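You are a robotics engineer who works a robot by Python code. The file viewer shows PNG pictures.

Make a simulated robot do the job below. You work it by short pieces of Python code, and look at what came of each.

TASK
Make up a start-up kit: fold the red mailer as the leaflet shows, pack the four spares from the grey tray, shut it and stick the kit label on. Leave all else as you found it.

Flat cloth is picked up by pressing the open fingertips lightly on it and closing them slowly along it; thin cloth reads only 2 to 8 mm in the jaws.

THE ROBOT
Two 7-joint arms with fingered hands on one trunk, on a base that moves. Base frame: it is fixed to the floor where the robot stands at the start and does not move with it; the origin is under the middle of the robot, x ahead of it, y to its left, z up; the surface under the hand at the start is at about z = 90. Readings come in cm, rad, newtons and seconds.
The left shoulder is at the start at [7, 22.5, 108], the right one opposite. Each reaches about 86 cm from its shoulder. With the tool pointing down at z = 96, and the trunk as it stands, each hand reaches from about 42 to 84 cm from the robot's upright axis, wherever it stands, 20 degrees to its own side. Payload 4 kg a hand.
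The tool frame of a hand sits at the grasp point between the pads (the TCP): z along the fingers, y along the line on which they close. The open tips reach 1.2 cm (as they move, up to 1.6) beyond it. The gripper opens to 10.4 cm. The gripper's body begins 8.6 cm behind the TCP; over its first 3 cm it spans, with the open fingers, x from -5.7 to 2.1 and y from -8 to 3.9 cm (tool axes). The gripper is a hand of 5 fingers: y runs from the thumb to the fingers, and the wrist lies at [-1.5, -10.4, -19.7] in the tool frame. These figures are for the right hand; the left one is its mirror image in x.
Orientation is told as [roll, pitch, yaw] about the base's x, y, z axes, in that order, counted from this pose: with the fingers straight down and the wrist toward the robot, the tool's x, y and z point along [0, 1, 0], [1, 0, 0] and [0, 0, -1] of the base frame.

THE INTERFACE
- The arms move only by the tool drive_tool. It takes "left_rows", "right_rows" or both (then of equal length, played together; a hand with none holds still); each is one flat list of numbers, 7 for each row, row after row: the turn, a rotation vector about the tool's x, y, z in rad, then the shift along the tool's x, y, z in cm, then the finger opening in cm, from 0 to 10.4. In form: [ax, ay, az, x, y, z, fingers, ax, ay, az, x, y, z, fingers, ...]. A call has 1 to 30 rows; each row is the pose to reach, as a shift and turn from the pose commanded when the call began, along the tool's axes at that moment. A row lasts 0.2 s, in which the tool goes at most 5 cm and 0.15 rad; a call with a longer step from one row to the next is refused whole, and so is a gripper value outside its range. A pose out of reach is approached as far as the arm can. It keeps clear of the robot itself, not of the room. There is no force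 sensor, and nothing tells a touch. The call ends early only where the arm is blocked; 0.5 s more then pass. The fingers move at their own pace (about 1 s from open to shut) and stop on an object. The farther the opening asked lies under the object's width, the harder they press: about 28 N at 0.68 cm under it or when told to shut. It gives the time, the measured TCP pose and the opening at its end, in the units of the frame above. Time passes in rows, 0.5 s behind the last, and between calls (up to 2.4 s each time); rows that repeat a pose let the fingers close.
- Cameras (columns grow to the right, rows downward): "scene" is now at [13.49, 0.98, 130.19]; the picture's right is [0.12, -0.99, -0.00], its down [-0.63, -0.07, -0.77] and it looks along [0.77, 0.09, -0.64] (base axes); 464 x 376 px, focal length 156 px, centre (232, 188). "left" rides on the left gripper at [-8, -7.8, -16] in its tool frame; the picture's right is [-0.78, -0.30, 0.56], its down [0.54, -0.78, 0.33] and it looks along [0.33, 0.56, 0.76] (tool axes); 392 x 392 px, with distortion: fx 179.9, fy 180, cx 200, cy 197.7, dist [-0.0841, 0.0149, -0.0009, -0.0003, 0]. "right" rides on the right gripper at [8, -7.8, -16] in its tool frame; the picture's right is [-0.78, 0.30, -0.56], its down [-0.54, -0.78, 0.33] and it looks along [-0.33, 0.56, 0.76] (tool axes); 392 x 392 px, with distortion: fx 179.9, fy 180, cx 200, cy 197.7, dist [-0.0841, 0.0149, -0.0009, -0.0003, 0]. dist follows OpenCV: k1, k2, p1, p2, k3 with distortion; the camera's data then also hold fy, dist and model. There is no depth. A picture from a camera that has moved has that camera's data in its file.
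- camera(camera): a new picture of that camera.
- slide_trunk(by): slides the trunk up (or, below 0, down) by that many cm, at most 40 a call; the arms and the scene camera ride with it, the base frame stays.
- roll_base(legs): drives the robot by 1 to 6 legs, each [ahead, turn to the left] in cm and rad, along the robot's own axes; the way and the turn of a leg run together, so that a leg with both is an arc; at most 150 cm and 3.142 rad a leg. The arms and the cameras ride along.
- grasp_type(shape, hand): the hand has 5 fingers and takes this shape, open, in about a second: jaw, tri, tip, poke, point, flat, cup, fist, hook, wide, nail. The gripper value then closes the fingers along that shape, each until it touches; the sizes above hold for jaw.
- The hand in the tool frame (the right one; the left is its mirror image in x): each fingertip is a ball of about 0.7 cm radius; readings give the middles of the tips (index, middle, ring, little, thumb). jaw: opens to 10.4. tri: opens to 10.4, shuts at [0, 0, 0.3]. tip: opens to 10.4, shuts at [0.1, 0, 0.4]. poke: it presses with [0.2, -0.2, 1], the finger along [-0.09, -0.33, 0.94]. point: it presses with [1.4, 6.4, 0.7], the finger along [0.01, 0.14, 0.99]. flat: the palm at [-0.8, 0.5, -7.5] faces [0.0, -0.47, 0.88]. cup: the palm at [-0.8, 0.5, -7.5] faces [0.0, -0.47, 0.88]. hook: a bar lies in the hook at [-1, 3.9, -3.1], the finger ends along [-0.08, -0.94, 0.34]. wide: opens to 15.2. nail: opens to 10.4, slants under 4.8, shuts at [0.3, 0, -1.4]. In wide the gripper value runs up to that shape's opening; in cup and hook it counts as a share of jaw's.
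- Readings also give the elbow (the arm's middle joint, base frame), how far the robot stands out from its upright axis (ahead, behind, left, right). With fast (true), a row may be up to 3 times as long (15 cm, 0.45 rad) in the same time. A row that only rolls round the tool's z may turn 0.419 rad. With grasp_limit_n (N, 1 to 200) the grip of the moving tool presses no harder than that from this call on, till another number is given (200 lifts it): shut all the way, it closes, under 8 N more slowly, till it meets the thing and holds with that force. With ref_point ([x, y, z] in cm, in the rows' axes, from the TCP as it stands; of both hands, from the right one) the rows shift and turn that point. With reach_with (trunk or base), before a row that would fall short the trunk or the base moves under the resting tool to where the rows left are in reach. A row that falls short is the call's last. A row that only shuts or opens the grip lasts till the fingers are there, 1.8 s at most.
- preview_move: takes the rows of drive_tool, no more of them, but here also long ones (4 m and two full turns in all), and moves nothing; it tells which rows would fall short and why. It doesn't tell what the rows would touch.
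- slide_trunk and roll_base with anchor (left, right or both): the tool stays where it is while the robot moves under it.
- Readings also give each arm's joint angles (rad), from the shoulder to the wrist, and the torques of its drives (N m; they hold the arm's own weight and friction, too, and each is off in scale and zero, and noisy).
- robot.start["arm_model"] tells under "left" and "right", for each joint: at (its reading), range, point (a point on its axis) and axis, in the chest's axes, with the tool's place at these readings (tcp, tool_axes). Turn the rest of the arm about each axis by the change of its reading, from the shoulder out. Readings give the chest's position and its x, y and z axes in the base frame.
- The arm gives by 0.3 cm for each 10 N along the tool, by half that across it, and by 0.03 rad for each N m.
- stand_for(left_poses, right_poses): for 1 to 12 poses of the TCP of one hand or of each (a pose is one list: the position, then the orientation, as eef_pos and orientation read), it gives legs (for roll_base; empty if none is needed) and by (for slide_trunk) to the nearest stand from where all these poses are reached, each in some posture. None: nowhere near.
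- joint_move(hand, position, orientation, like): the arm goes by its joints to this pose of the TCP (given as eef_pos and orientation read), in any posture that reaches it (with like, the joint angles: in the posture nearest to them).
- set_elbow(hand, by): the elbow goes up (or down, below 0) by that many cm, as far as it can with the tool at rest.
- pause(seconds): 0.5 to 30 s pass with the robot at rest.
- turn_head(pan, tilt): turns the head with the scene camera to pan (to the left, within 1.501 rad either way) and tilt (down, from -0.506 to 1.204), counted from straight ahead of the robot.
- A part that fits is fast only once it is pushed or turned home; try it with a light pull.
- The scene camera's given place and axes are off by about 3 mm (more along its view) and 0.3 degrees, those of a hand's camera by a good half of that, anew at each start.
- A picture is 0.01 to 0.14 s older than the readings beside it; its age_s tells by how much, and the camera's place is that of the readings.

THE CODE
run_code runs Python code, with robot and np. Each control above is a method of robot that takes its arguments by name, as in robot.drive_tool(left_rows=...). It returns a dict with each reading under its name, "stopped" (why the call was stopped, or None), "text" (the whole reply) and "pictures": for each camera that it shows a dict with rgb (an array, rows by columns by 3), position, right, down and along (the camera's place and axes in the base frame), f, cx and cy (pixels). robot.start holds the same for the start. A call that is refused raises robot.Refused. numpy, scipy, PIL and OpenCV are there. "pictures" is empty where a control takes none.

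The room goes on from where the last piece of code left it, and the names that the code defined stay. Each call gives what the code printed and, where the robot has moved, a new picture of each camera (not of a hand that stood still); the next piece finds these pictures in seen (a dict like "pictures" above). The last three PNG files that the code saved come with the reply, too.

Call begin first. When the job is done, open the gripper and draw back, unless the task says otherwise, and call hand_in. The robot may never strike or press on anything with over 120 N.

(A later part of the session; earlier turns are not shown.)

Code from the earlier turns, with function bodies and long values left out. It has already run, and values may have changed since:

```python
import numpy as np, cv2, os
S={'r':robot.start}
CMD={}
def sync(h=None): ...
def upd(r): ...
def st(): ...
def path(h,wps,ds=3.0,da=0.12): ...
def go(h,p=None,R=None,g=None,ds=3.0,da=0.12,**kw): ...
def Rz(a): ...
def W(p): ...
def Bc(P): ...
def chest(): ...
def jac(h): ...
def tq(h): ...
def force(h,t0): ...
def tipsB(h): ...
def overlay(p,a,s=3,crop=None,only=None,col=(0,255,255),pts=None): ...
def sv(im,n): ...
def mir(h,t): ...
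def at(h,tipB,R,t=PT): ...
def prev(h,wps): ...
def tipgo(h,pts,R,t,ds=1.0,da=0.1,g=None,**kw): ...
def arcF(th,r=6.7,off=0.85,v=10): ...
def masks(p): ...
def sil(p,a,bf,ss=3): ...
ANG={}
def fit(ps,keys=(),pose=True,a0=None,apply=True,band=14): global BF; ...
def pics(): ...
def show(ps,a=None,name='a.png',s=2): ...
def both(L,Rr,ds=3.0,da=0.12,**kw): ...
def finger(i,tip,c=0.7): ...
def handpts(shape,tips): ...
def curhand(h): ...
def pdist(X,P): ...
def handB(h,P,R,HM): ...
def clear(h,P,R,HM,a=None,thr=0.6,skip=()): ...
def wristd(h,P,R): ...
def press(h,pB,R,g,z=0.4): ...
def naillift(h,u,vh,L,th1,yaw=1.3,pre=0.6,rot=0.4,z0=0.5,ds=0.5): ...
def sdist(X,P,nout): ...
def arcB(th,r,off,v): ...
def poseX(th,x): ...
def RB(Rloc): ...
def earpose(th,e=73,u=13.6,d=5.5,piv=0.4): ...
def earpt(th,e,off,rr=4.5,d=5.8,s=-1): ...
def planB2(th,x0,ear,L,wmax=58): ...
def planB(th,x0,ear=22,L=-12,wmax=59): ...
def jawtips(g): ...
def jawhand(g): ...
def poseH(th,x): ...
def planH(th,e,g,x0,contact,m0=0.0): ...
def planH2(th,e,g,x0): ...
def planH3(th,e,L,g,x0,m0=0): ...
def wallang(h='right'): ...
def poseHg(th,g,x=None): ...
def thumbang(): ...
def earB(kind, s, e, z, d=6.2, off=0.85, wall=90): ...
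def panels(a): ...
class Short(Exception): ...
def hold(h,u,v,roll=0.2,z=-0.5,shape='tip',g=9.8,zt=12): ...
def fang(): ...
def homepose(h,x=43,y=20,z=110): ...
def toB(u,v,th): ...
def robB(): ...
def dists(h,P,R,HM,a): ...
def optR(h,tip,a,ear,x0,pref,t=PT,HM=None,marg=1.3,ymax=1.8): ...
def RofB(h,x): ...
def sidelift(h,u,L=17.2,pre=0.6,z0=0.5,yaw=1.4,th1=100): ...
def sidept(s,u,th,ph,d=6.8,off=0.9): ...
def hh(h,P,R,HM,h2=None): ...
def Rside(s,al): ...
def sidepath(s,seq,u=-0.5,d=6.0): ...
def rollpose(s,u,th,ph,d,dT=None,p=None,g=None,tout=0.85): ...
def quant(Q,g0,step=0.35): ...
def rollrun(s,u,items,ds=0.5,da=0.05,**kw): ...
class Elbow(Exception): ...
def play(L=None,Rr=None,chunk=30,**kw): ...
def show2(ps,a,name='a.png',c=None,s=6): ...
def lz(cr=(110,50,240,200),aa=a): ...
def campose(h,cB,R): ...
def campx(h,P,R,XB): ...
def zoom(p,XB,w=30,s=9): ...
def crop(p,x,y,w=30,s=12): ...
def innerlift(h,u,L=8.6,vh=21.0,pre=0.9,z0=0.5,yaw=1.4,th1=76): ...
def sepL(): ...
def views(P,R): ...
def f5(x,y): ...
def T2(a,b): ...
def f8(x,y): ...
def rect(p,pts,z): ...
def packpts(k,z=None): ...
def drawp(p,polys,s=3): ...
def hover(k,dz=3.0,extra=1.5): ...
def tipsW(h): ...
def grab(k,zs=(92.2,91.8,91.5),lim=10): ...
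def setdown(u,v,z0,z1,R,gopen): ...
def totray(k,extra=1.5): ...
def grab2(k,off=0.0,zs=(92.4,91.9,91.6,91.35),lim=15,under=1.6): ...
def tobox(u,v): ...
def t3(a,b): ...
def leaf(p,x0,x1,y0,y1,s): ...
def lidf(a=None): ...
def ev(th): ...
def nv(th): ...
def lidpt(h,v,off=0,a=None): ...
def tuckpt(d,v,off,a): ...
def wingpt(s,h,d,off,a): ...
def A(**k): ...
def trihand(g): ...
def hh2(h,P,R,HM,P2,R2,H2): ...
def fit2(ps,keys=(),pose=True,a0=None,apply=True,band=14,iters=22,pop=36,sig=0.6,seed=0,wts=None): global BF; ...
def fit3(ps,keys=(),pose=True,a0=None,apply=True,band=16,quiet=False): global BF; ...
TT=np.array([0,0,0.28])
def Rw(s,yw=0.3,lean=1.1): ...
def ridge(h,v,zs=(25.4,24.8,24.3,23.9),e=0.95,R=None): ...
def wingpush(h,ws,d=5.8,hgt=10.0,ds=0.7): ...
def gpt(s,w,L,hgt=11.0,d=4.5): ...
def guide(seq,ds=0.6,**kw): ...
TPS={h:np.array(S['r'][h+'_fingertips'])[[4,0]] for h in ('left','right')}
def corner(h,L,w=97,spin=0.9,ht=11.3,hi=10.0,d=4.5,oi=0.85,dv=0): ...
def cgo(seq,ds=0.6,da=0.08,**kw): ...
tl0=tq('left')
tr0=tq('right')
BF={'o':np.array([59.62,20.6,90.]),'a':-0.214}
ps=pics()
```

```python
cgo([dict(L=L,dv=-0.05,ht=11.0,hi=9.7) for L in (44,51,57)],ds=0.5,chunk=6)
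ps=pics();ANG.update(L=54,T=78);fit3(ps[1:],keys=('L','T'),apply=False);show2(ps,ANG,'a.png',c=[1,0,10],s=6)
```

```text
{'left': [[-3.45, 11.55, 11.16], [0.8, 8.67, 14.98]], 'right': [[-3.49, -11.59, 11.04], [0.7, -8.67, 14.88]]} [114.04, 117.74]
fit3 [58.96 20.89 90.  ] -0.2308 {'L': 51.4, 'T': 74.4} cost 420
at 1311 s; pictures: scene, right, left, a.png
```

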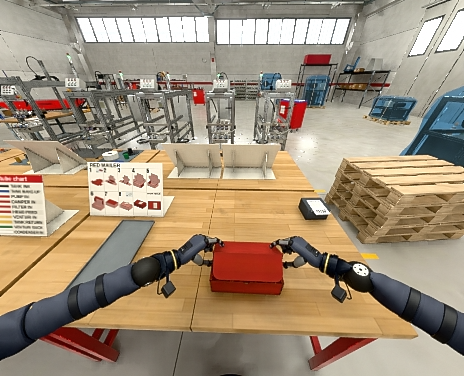

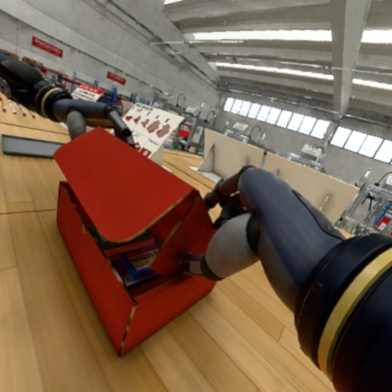

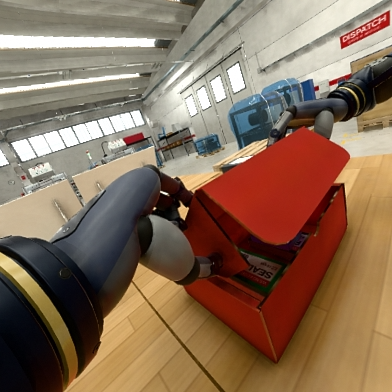

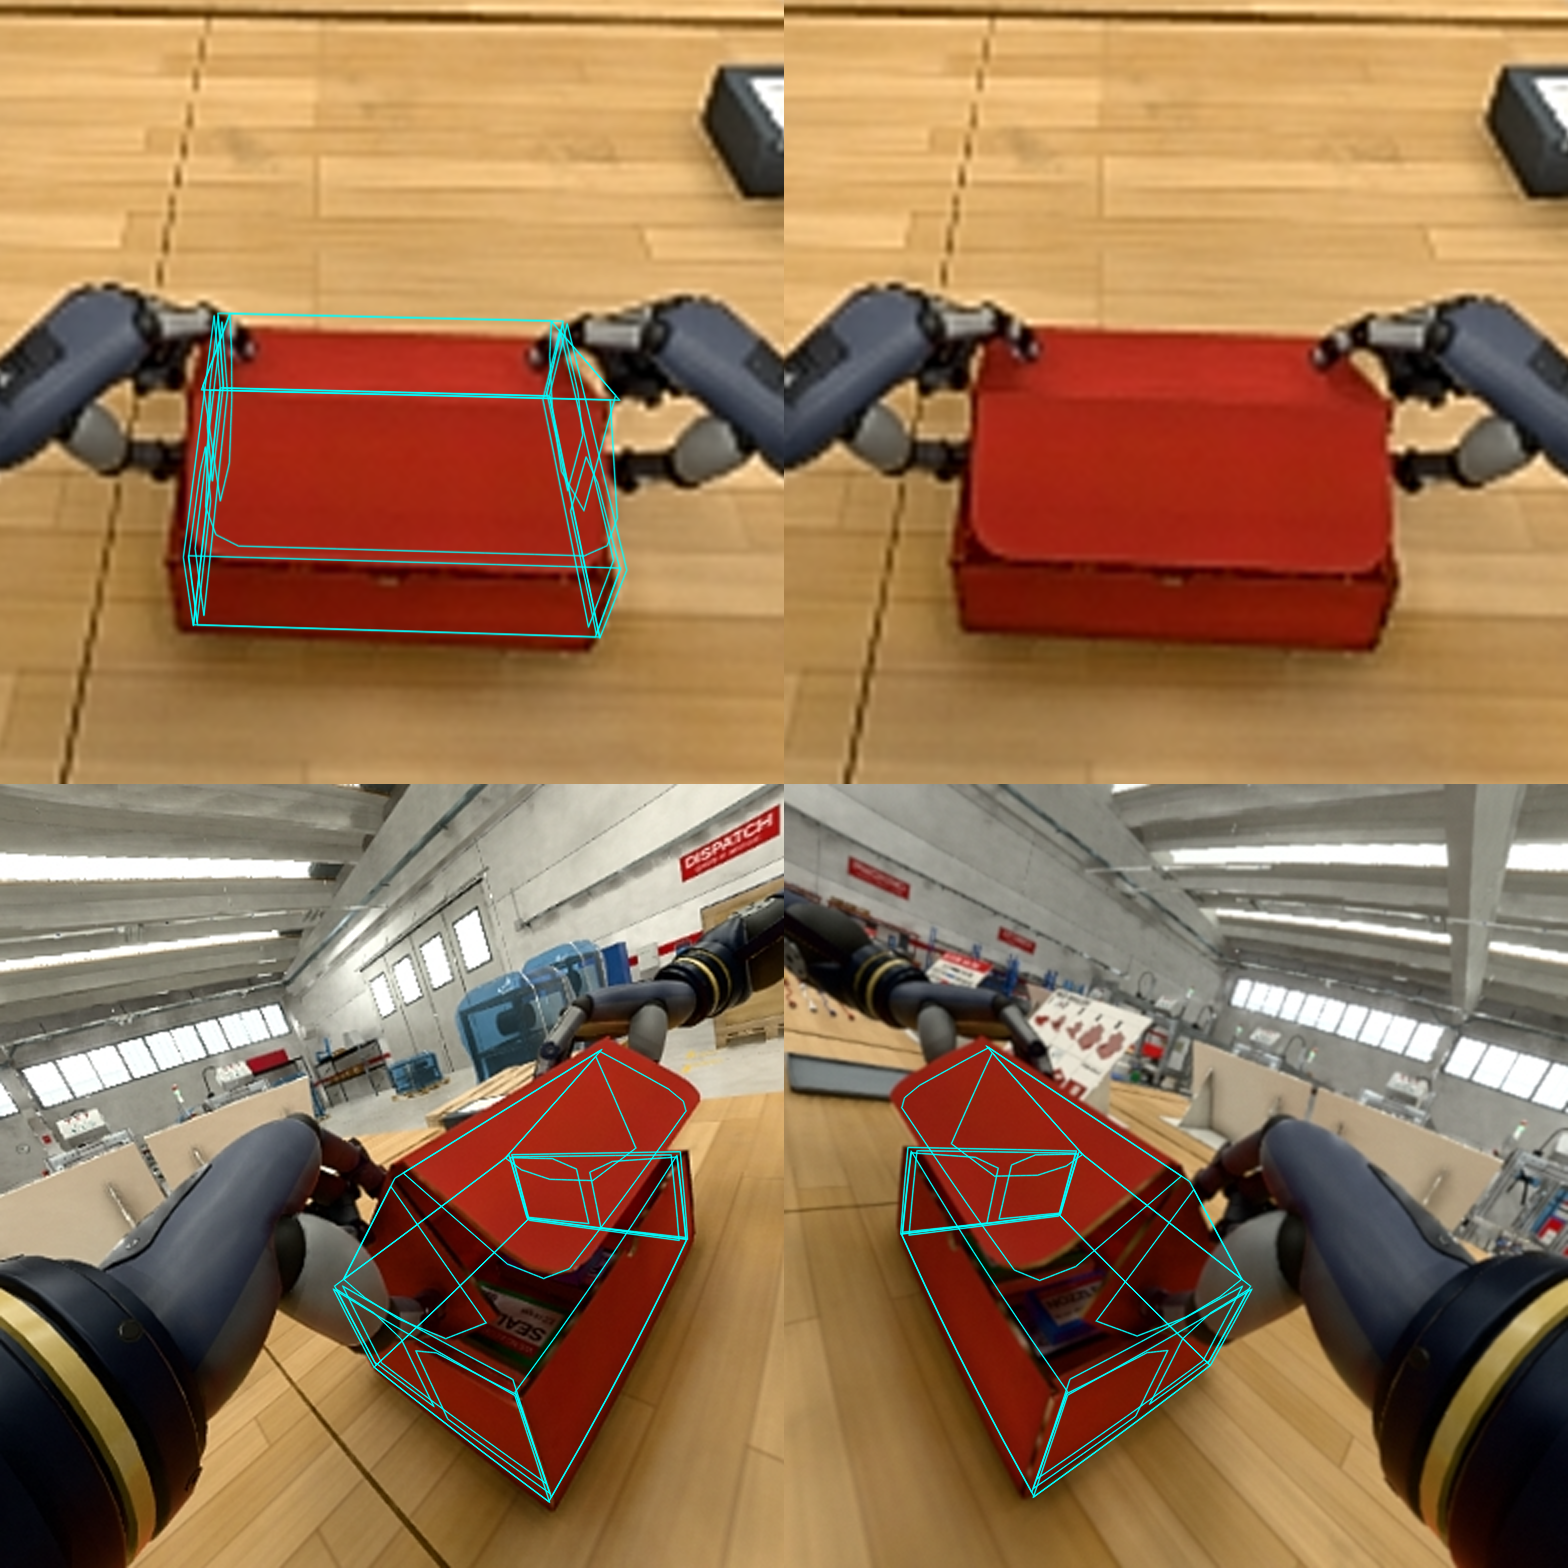

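```python
cgo([dict(L=57,dv=1.3,ht=11.0,hi=9.7)],ds=0.5)
ps=pics();ANG.update(L=52,T=75,Wl=88,Wr=88);fit3(ps,keys=('L','T'));show2(ps,ANG,'a.png',c=[1,0,10],s=6)
def tgrip(L,T,d=3.6,v=0.0,spin=0.5,oi=0.85,ot=0.85):
    a=A(L=L,T=T);ta,tb=TPS['right'];D=np.linalg.norm(tb-ta)
    Tt=tuckpt(d,v,ot,a);C=lidpt(15.3,v,oi,a);e=-ev(lidf(a)[1]);b=(C-Tt)@e;t=-b+np.sqrt(b*b-((C-Tt)@(C-Tt)-D*D));Ti=C+t*e
    y=(Ti-Tt)/D;z0=np.array([y[2],0,-y[0]]);z=np.cos(spin)*z0+np.sin(spin)*np.array([0,1.,0]);Rb=np.stack([np.cross(y,z),y,z],1)
    yt=(tb-ta)/D;zt=np.array([0,0,1.])-yt*yt[2];zt/=np.linalg.norm(zt);Rt=np.stack([np.cross(yt,zt),yt,zt],1)
    R=Rz(BF['a'])@Rb@Rt.T
    return W(Tt)-R@ta,R,Tt,Ti,t
HMr=curhand('right');HL=handpts('tip',[[0.05,5.65,0.3],[-0.9,-0.4,-4.69],[-2.43,-0.66,-5.52],[-3.72,-0.82,-6.23],[0.03,-5.68,0.28]])
RBk=RofB('left',[0.0,0,1.57]);Pbk=at('left',[9.2,0,6.3],RBk,TT)
print('backstop',wristd('left',Pbk,RBk),clear('left',Pbk,RBk,HL,ANG,thr=1.0))
for L,T in ((52,75),(52,90),(52,105),(62,105),(70,103)):
    P,R,Tt,Ti,t=tgrip(L,T)
    print(L,T,'e',round(t,1),np.round(Tt,1),'tip',np.round(tuckpt(7.5,0,0,A(L=L,T=T)),1),wristd('right',P,R),'wr',np.round(Bc(P+R@[-1.5,-10.4,-19.7]),0),clear('right',P,R,HMr,A(L=L,T=T),thr=0.8),hh2('right',P,R,HMr,Pbk,RBk,HL),hh('right',P,R,HMr))
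```

```text
{'left': [[-3.25, 12.68, 11.04], [0.71, 10.03, 14.7]], 'right': [[-3.47, -12.96, 11.0], [0.74, -10.04, 14.83]]} [114.58, 117.75]
fit3 [58.92 21.12 90.  ] -0.2297 {'L': 52.1, 'T': 74.5} cost 512
backstop 55.9 B/idxM:-0.3 L/idxM:-0.3 B/idxD:-0.2 B/thD:0 B/thM:0 L/thM:0 L/thD:0
52 75 e 3.0 [-7.  0. 17.] tip [-9.6  0.  14. ] 26.5 wr [-15. -11.  33.] T/thD:0 L/ringM:0.1 L/idxD:0.1 T/ringM:0.1 L/litM:0.2 T/litM:0.2 L/ringD:0.3 other idxM/palm:6.4 other idxD/idxD:8.7
52 90 e 3.6 [-6.5  0.  16.1] tip [-8.3  0.  12.6] 26.3 wr [-16. -11.  32.] L/ringM:-0.4 L/ringD:-0.4 T/ringM:-0.4 T/ringD:-0.4 L/litM:-0.3 T/litM:-0.3 L/litD:-0.2 other idxM/palm:6.0 other idxD/idxD:8.6
52 105 e 4.4 [-5.8  0.  15.5] tip [-6.6  0.  11.6] 26.9 wr [-15. -11.  31.] L/litM:-0.8 L/ringM:-0.8 L/litD:-0.8 L/ringD:-0.8 T/litM:-0.7 T/litD:-0.7 T/ringM:-0.5 other idxM/palm:5.3 other idxD/idxD:8.4
62 105 e 4.4 [-6.8  0.  12.9] tip [-6.9  0.   8.9] 25.8 wr [-19. -11.  27.] L/litM:-0.8 L/ringM:-0.8 L/litD:-0.8 L/ringD:-0.8 T/litM:-0.7 T/litD:-0.7 T/ringM:-0.5 other idxM/palm:6.6 other idxD/idxD:8.5
70 103 e 4.3 [-7.3  0.  10.8] tip [-7.1  0.   6.8] 26.5 wr [-21. -11.  23.] L/litM:-0.8 L/ringM:-0.8 L/litD:-0.8 L/ringD:-0.8 T/litM:-0.8 T/litD:-0.8 T/ringM:-0.6 other idxM/palm:7.7 other idxD/idxD:8.8
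at 1312 s; pictures: scene, right, left, a.png
```

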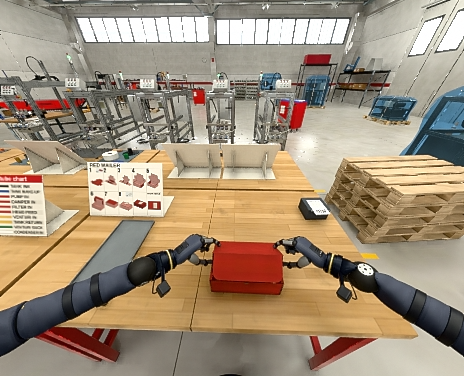

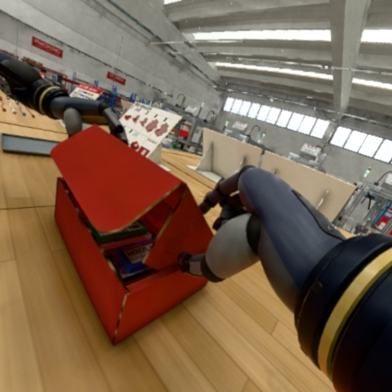

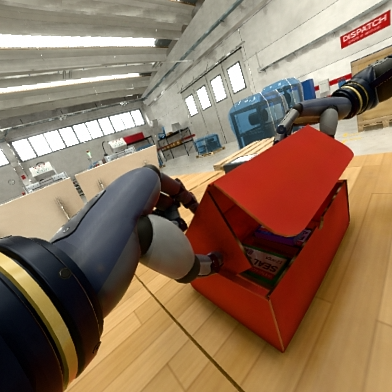

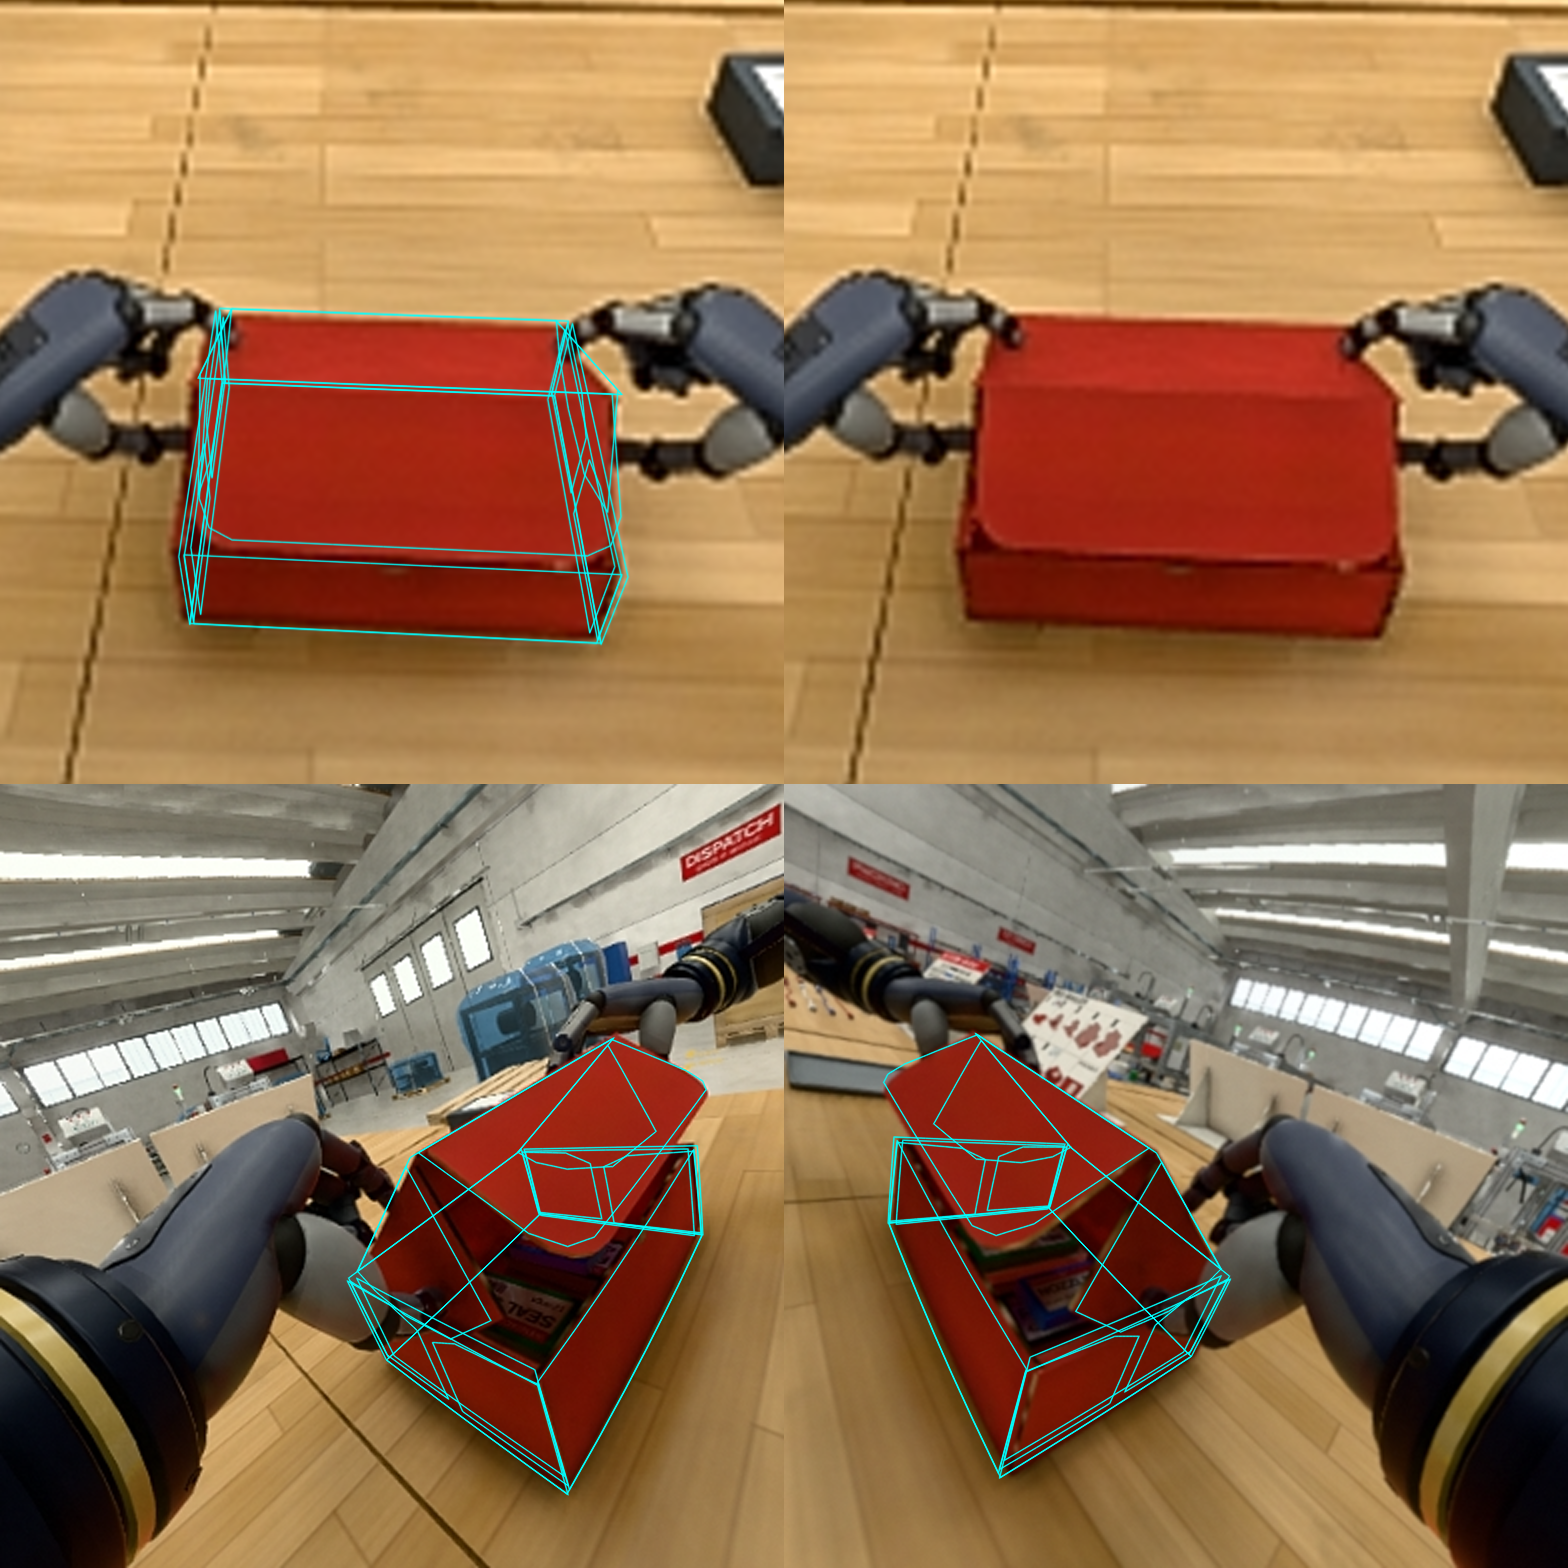

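```python
for L,T in ((52,75),(52,105),(62,105),(70,103)):
    P,R,Tt,Ti,t=tgrip(L,T,spin=0.05)
    print(L,T,'e',round(t,1),wristd('right',P,R),'wr',np.round(Bc(P+R@[-1.5,-10.4,-19.7]),0),clear('right',P,R,HMr,A(L=L,T=T),thr=0.8),hh2('right',P,R,HMr,Pbk,RBk,HL),hh('right',P,R,HMr))
prev('right',[tgrip(L,T,spin=0.05)[:2] for L,T in ((52,75),(52,105),(62,105),(70,103))])
P,R=CMD['right'][:2]
n_=Rz(BF['a'])@nv(lidf()[1]);V_=Rz(BF['a'])@np.array([0,1.,0])
go('right',P+1.0*n_-1.0*V_,ds=0.8);go('right',P+3*n_-6*V_+[0,0,3],ds=2)
P2,R2=tgrip(52,75,spin=0.05)[:2]
play(None,path('right',[(W([-4,-14,24]),None),(P2-5*R2[:,2],R2)],ds=2.5,da=0.1),chunk=8)
ps=pics();fit3(ps,keys=('L','T'));show2(ps,ANG,'a.png',c=[1,0,10],s=6);st()
```

```text
52 75 e 3.0 29.4 wr [-15.  -3.  37.] T/thD:0 L/idxD:0.1 other palm/cam:4.8 other idxM/idxM:8.6
52 105 e 4.4 29.3 wr [-16.  -3.  34.] L/idxD:0.1 T/thD:0.1 L/midM:0.4 L/midD:0.4 T/midM:0.4 T/midD:0.4 L/ringM:0.5 other palm/cam:4.6 other idxM/idxM:8.4
62 105 e 4.4 27.6 wr [-20.  -3.  30.] L/idxD:0.1 T/thD:0.1 L/midM:0.4 L/midD:0.4 T/midM:0.4 T/midD:0.4 L/ringM:0.5 other palm/cam:5.4 other idxM/idxD:8.3
70 103 e 4.3 27.7 wr [-22.  -3.  26.] L/idxD:0.1 T/thD:0.1 L/midM:0.4 L/midD:0.4 T/midM:0.4 T/midD:0.4 L/ringM:0.6 other palm/cam:6.7 other idxM/idxD:8.4
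every row is in reach
right fingertips at the last pose, as now bent (base frame): [[57.2, 21.5, 103.4], [51.8, 21.5, 106.4], [50.8, 20.1, 106.9], [50.2, 19.0, 107.5], [51.7, 22.7, 100.7]]
TEXT: right hand out of reach, approached as far as the arm can: row 8 (row 8: joint 4 at its end (1 is at the shoulder); short by 0.5 cm and 0.035 rad)
Traceback (most recent call last):
  File "code209", line 9, in <module>
    play(None,path('right',[(W([-4,-14,24]),None),(P2-5*R2[:,2],R2)],ds=2.5,da=0.1),chunk=8)
    ~~~~^^^^^^^^^^^^^^^^^^^^^^^^^^^^^^^^^^^^^^^^^^^^^^^^^^^^^^^^^^^^^^^^^^^^^^^^^^^^^^^^^^^^
  File "code108", line 13, in play
    r=_play(L[i:i+chunk] if L else None,Rr[i:i+chunk] if Rr else None,**kw)
Short: time: 1317.5
left_eef_pos: [60.82, 32.17, 103.17]
left_orientation: [-0.416, -0.673, -0.803]
left_width: 4.9
left_shape: tip
left_fingertips: [[0.05, 3.17, 0.44], [0.94, -0.4, -4.72], [2.49, -0.71, -5.48], [3.56, -0.81, -6.22], [0.03, -3.2, 0.31]]
left_joint angles: [0.576, 1.0, -1.096, 2.084, 0.536, -0.101, 0.747]
left_joint torques: [8.53, 5.79, 4.64, 3.3, 0.11, 0.92, -0.16]
left_elbow: [41.01, 80.34, 114.75]
right_eef_pos: [52.89, 12.84, 113.53]
right_orientation: [0.317, -0.428, 0.204]
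right_width: 4.78
right_shape: tip
right_fingertips: [[-0.01, 3.13, 0.42], [-0.86, -0.35, -4.71], [-2.47,
at 1317 s; pictures: scene, right
```

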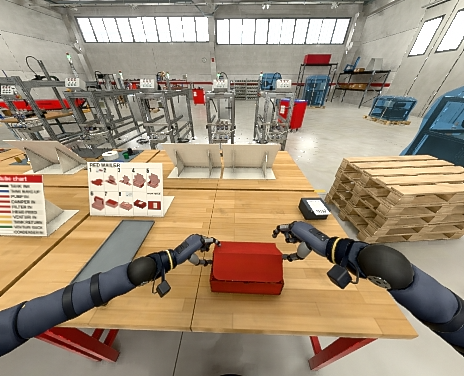

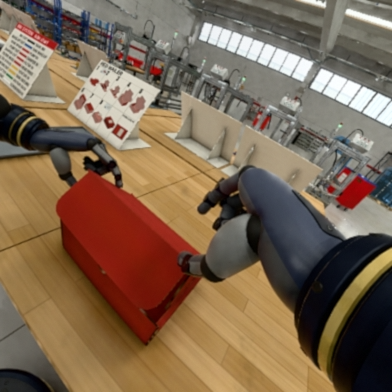

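```python
sync('right')
r=robot.roll_base(legs=[[-4,0]],anchor='both');upd(r);print(r['stopped']);sync()
print(np.round(tipsB('left')[[4,0]],2).tolist())
P2,R2=tgrip(52,75,spin=0.05)[:2]
Q=path('right',[(W([-1,-5,26]),None),(P2-5*R2[:,2],R2)],ds=2.5,da=0.1);print([wristd('right',q[0],q[1]) for q in Q])
play(None,Q,chunk=8)
ps=pics();fit3(ps,keys=('L','T'));show2(ps,ANG,'a.png',c=[1,0,10],s=6);st()
```

```text
None
[[-2.76, 12.52, 11.0], [1.48, 9.76, 14.86]]
[28.2, 28.9, 29.8, 29.1, 28.8, 28.8, 29.2, 29.9, 31.0, 32.3]
fit3 [58.67 21.15 90.  ] -0.1979 {'L': 51.2, 'T': 75.0} cost 242
left [60.81, 32.31, 103.19] [-0.416, -0.671, -0.804] w 4.83 tip q [0.784, 0.967, -1.264, 1.955, 0.611, -0.035, 0.757] el [40.33, 79.47, 116.63]
right [54.95, 21.7, 112.31] [0.047, -0.04, -0.22] w 4.78 tip q [0.995, 0.386, -0.942, 2.213, 0.541, -2.007, 1.223] el [36.71, -3.36, 114.33]
t 1321.9 base [10.13, 35.93, -0.184] chest [9.97, 35.98, 130.47]
at 1322 s; pictures: scene, right, a.png
```

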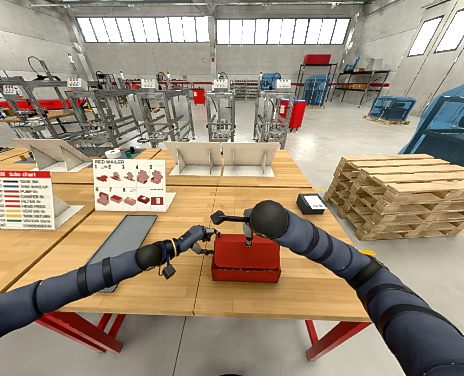

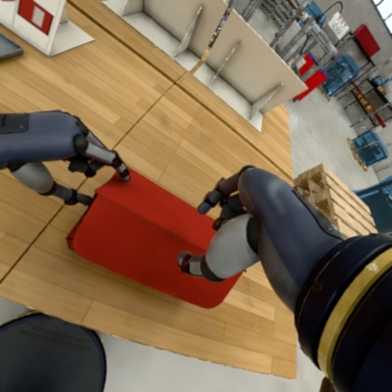

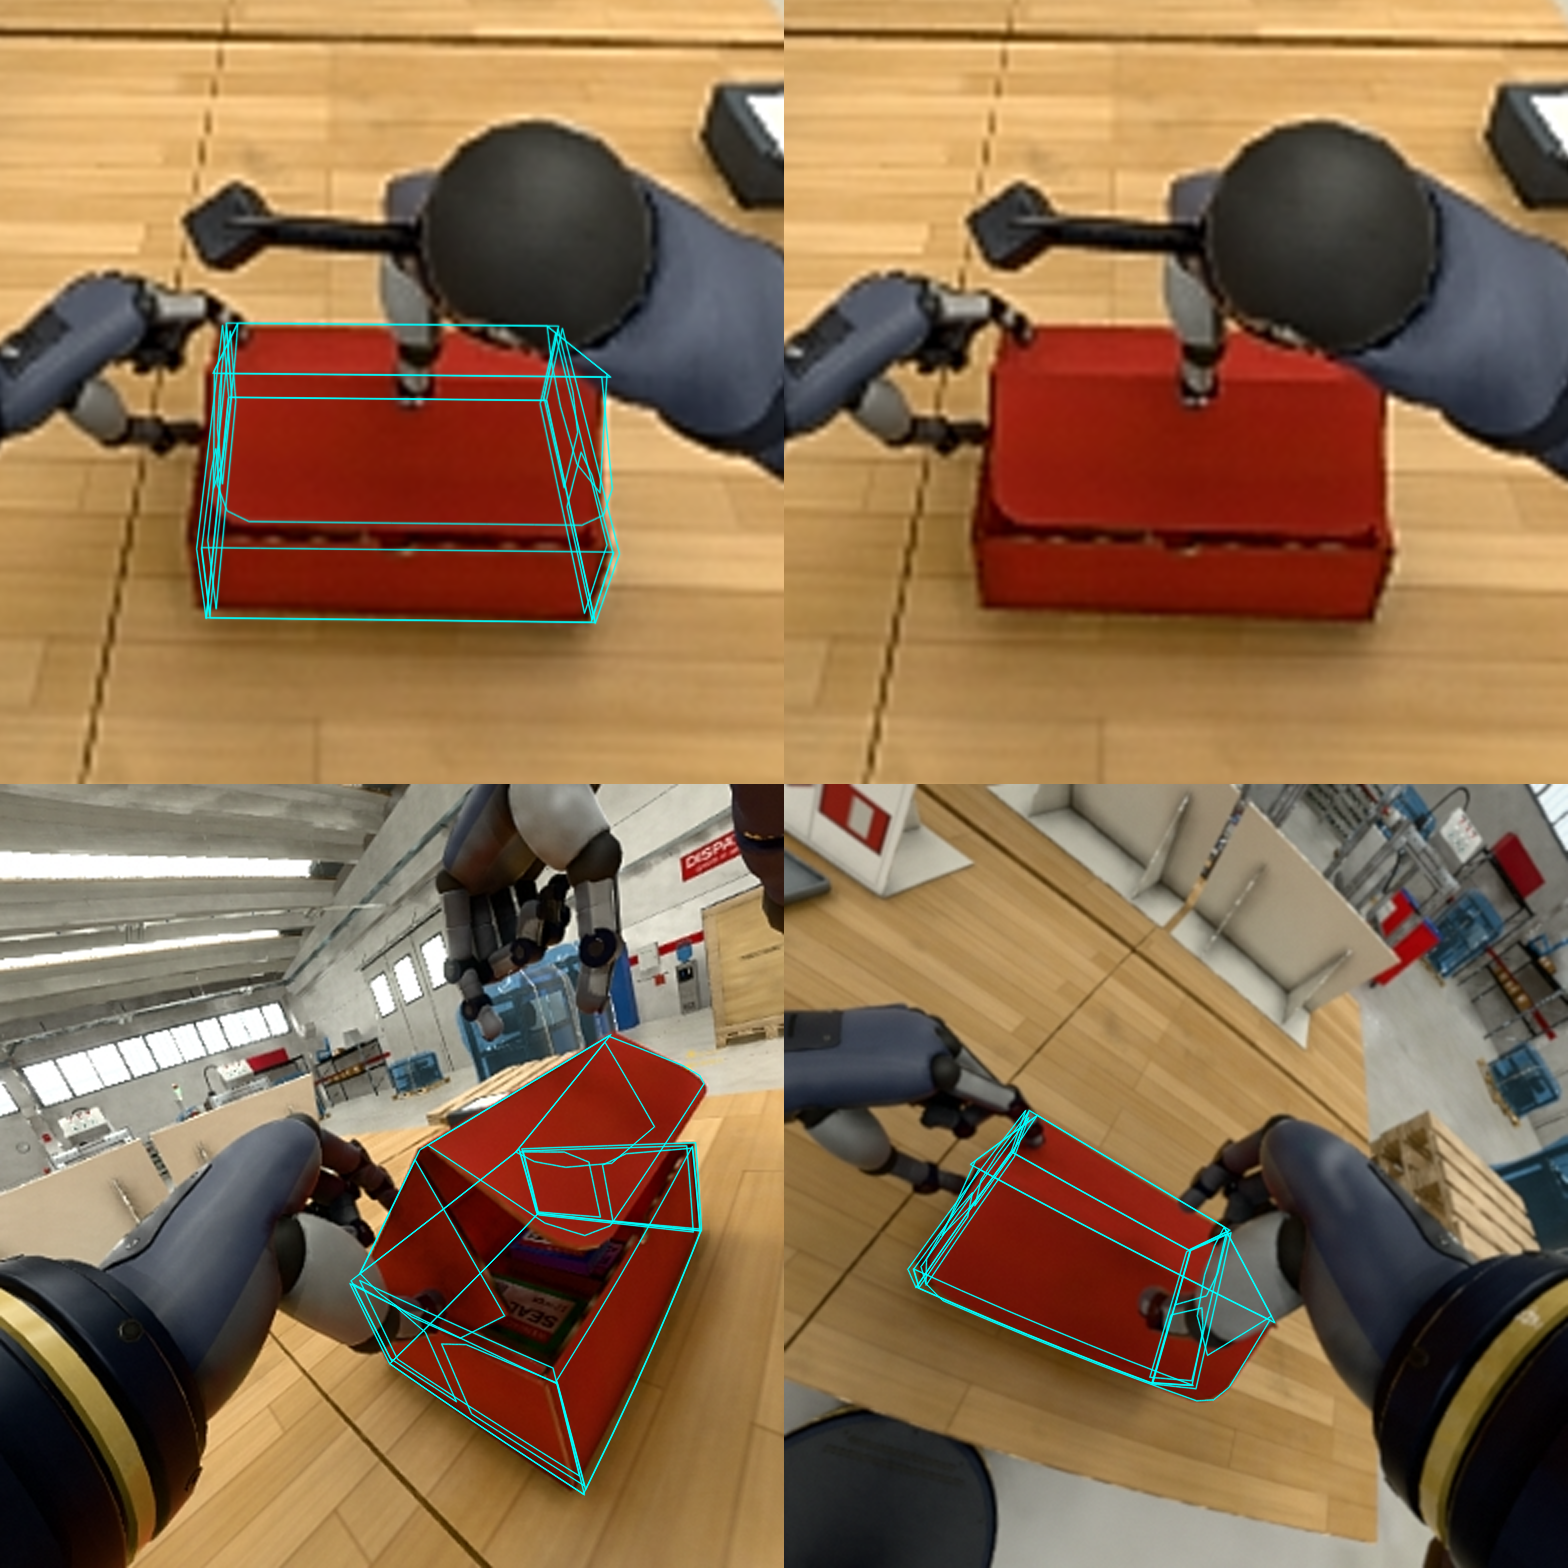

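```python
r=robot.set_elbow(hand='right',by=14);upd(r);print(r['stopped']);sync();st()
prev('right',[tgrip(L,T,spin=0.05)[:2] for L,T in ((52,75),(52,105),(62,105),(70,103))])
P2,R2=tgrip(51,74,spin=0.05)[:2]
go('right',P2-1.5*R2[:,2],R2,ds=1.5);go('right',P2,R2,ds=0.5)
print(np.round(tipsB('right')[[4,0]],2).tolist(),np.round(tgrip(51,74)[2:4],2).tolist())
ps=pics();fit3(ps,keys=('L','T'));show2(ps,ANG,'a.png',c=[1,0,10],s=6);st()
```

```text
None
left [60.83, 32.32, 103.2] [-0.415, -0.672, -0.801] w 4.83 tip q [0.789, 0.97, -1.264, 1.96, 0.614, -0.038, 0.759] el [40.32, 79.58, 116.32]
right [54.9, 21.69, 112.31] [0.047, -0.04, -0.219] w 4.78 tip q [1.504, 0.565, -1.457, 2.215, 0.883, -1.672, 1.621] el [38.47, -8.75, 128.57]
t 1323.3 base [10.13, 35.93, -0.184] chest [9.84, 35.87, 130.35]
every row is in reach
right fingertips at the last pose, as now bent (base frame): [[57.2, 21.5, 103.5], [51.7, 21.4, 106.6], [50.8, 19.9, 107.1], [50.2, 18.8, 107.6], [51.6, 22.6, 100.9]]
[[-6.98, 0.1, 17.36], [-0.59, 0.1, 17.35]] [[-6.83, 0.0, 17.31], [-0.56, 0.0, 17.31]]
fit3 [58.59 21.19 90.  ] -0.1892 {'L': 50.8, 'T': 75.7} cost 257
left [60.77, 32.32, 103.22] [-0.415, -0.671, -0.801] w 4.77 tip q [0.789, 0.97, -1.264, 1.96, 0.614, -0.038, 0.759] el [40.32, 79.58, 116.32]
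right [55.04, 21.96, 107.74] [0.049, -0.011, -0.196] w 4.78 tip q [1.428, 0.574, -1.531, 2.19, 0.789, -1.593, 1.616] el [37.77, -8.82, 126.51]
t 1325.5 base [10.13, 35.93, -0.184] chest [9.82, 35.86, 130.33]
at 1325 s; pictures: scene, right, a.png
```

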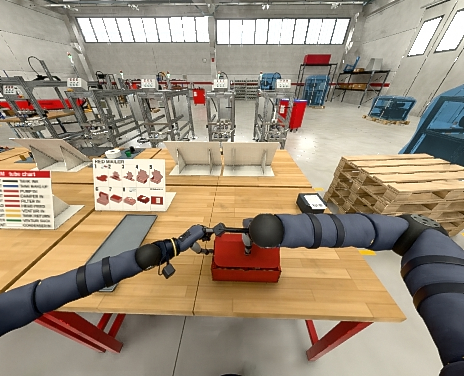

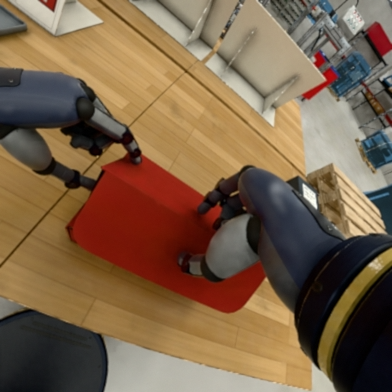

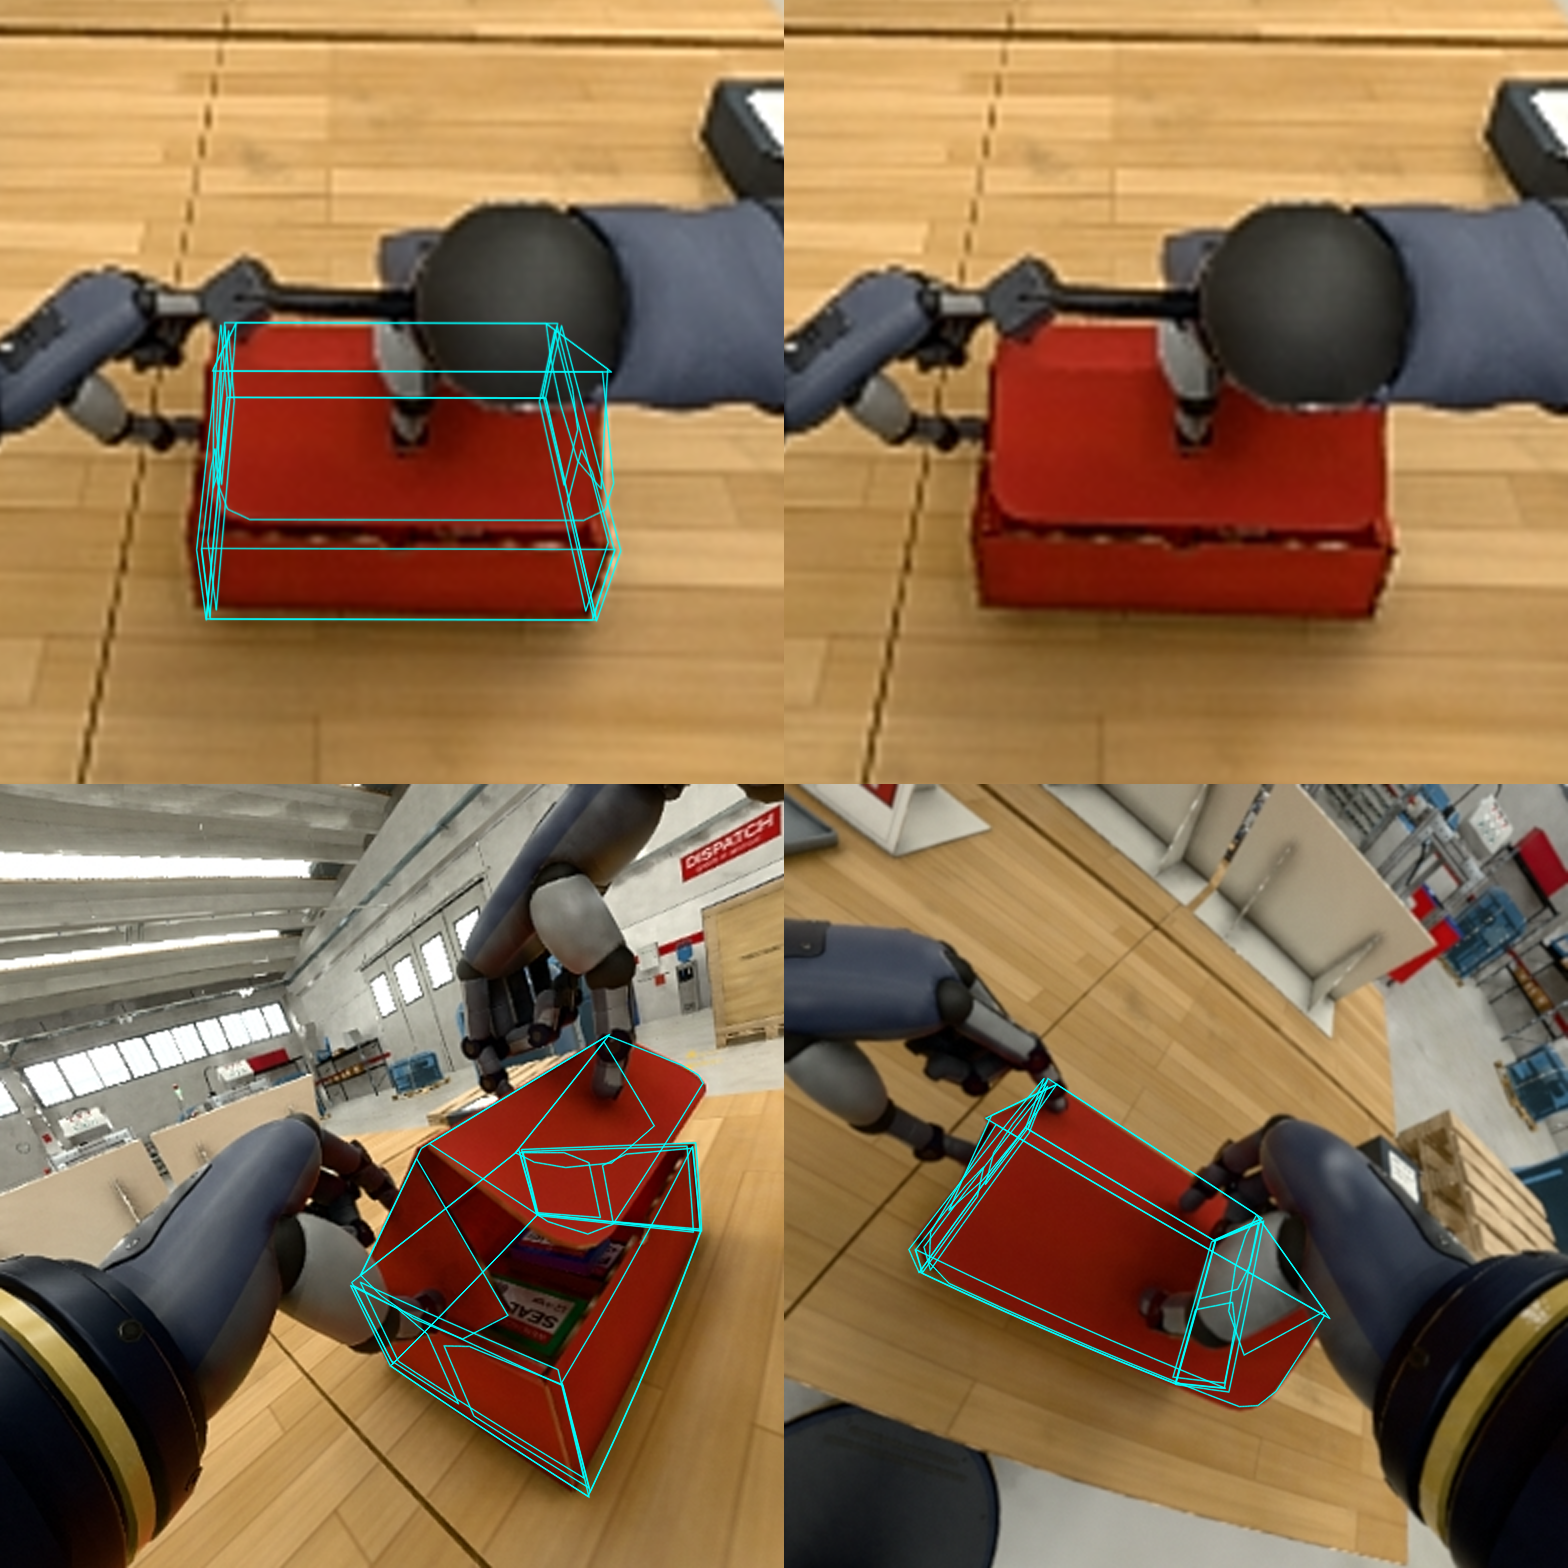

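```python
P,R=CMD['left'][:2]
n_=Rz(BF['a'])@nv(lidf()[1]);V_=Rz(BF['a'])@np.array([0,1.,0])
go('left',P+1.0*n_+1.0*V_,ds=0.8);go('left',P+3*n_+6*V_+[0,0,2],ds=2)
ps=pics();fit3(ps,keys=('L','T'))
RBk=RofB('left',[0.1,0,1.57]);Pb1=at('left',[11.5,0,12],RBk,TT)
Q=path('left',[(W([9,18,17]),RBk,9.8),(W([11.5,8,14]),None,None),(Pb1,None,None)],ds=2.5,da=0.1)
print([wristd('left',q[0],q[1]) for q in Q],[hh('left',q[0],q[1],HL) for q in Q[-5:]],clear('left',*Q[-1][:2],HL,ANG,thr=2))
play(Q,None,chunk=8)
tipgo('left',[[11.3,0,7.0]],RBk,TT,ds=1.5)
print(np.round(tipsB('left')[[4,0]],2).tolist())
ps=pics();fit3(ps,keys=('L','T'));show2(ps,ANG,'a.png',c=[1,0,10],s=6);st()
```

```text
fit3 [58.7  21.16 90.  ] -0.1883 {'L': 49.0, 'T': 74.8} cost 286
[40.8, 41.9, 43.0, 44.1, 45.2, 46.3, 47.4, 48.4, 49.5, 50.5, 51.5, 52.4, 53.0, 53.6, 54.3, 55.1, 56.0, 56.4, 56.9, 57.4, 58.1] ['other palm/idxP:7.6', 'other palm/idxP:6.9', 'other palm/idxP:6.6', 'other palm/idxP:6.6', 'other cam/palm:5.0'] 
[[11.27, 5.62, 6.98], [11.3, -5.5, 6.84]]
fit3 [58.52 21.15 90.  ] -0.206 {'L': 48.4, 'T': 81.1} cost 598
left [69.74, 19.01, 97.21] [0.1, 0.0, -1.757] w 9.5 tip q [1.583, 0.082, -2.154, 0.948, -0.555, 0.681, 1.897] el [53.55, 51.35, 129.82]
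right [55.11, 21.88, 107.85] [0.051, -0.014, -0.197] w 4.83 tip q [1.421, 0.572, -1.536, 2.189, 0.777, -1.588, 1.618] el [37.77, -8.84, 126.33]
t 1335.5 base [10.13, 35.93, -0.184] chest [9.9, 35.85, 130.69]
at 1335 s; pictures: scene, left, a.png
```

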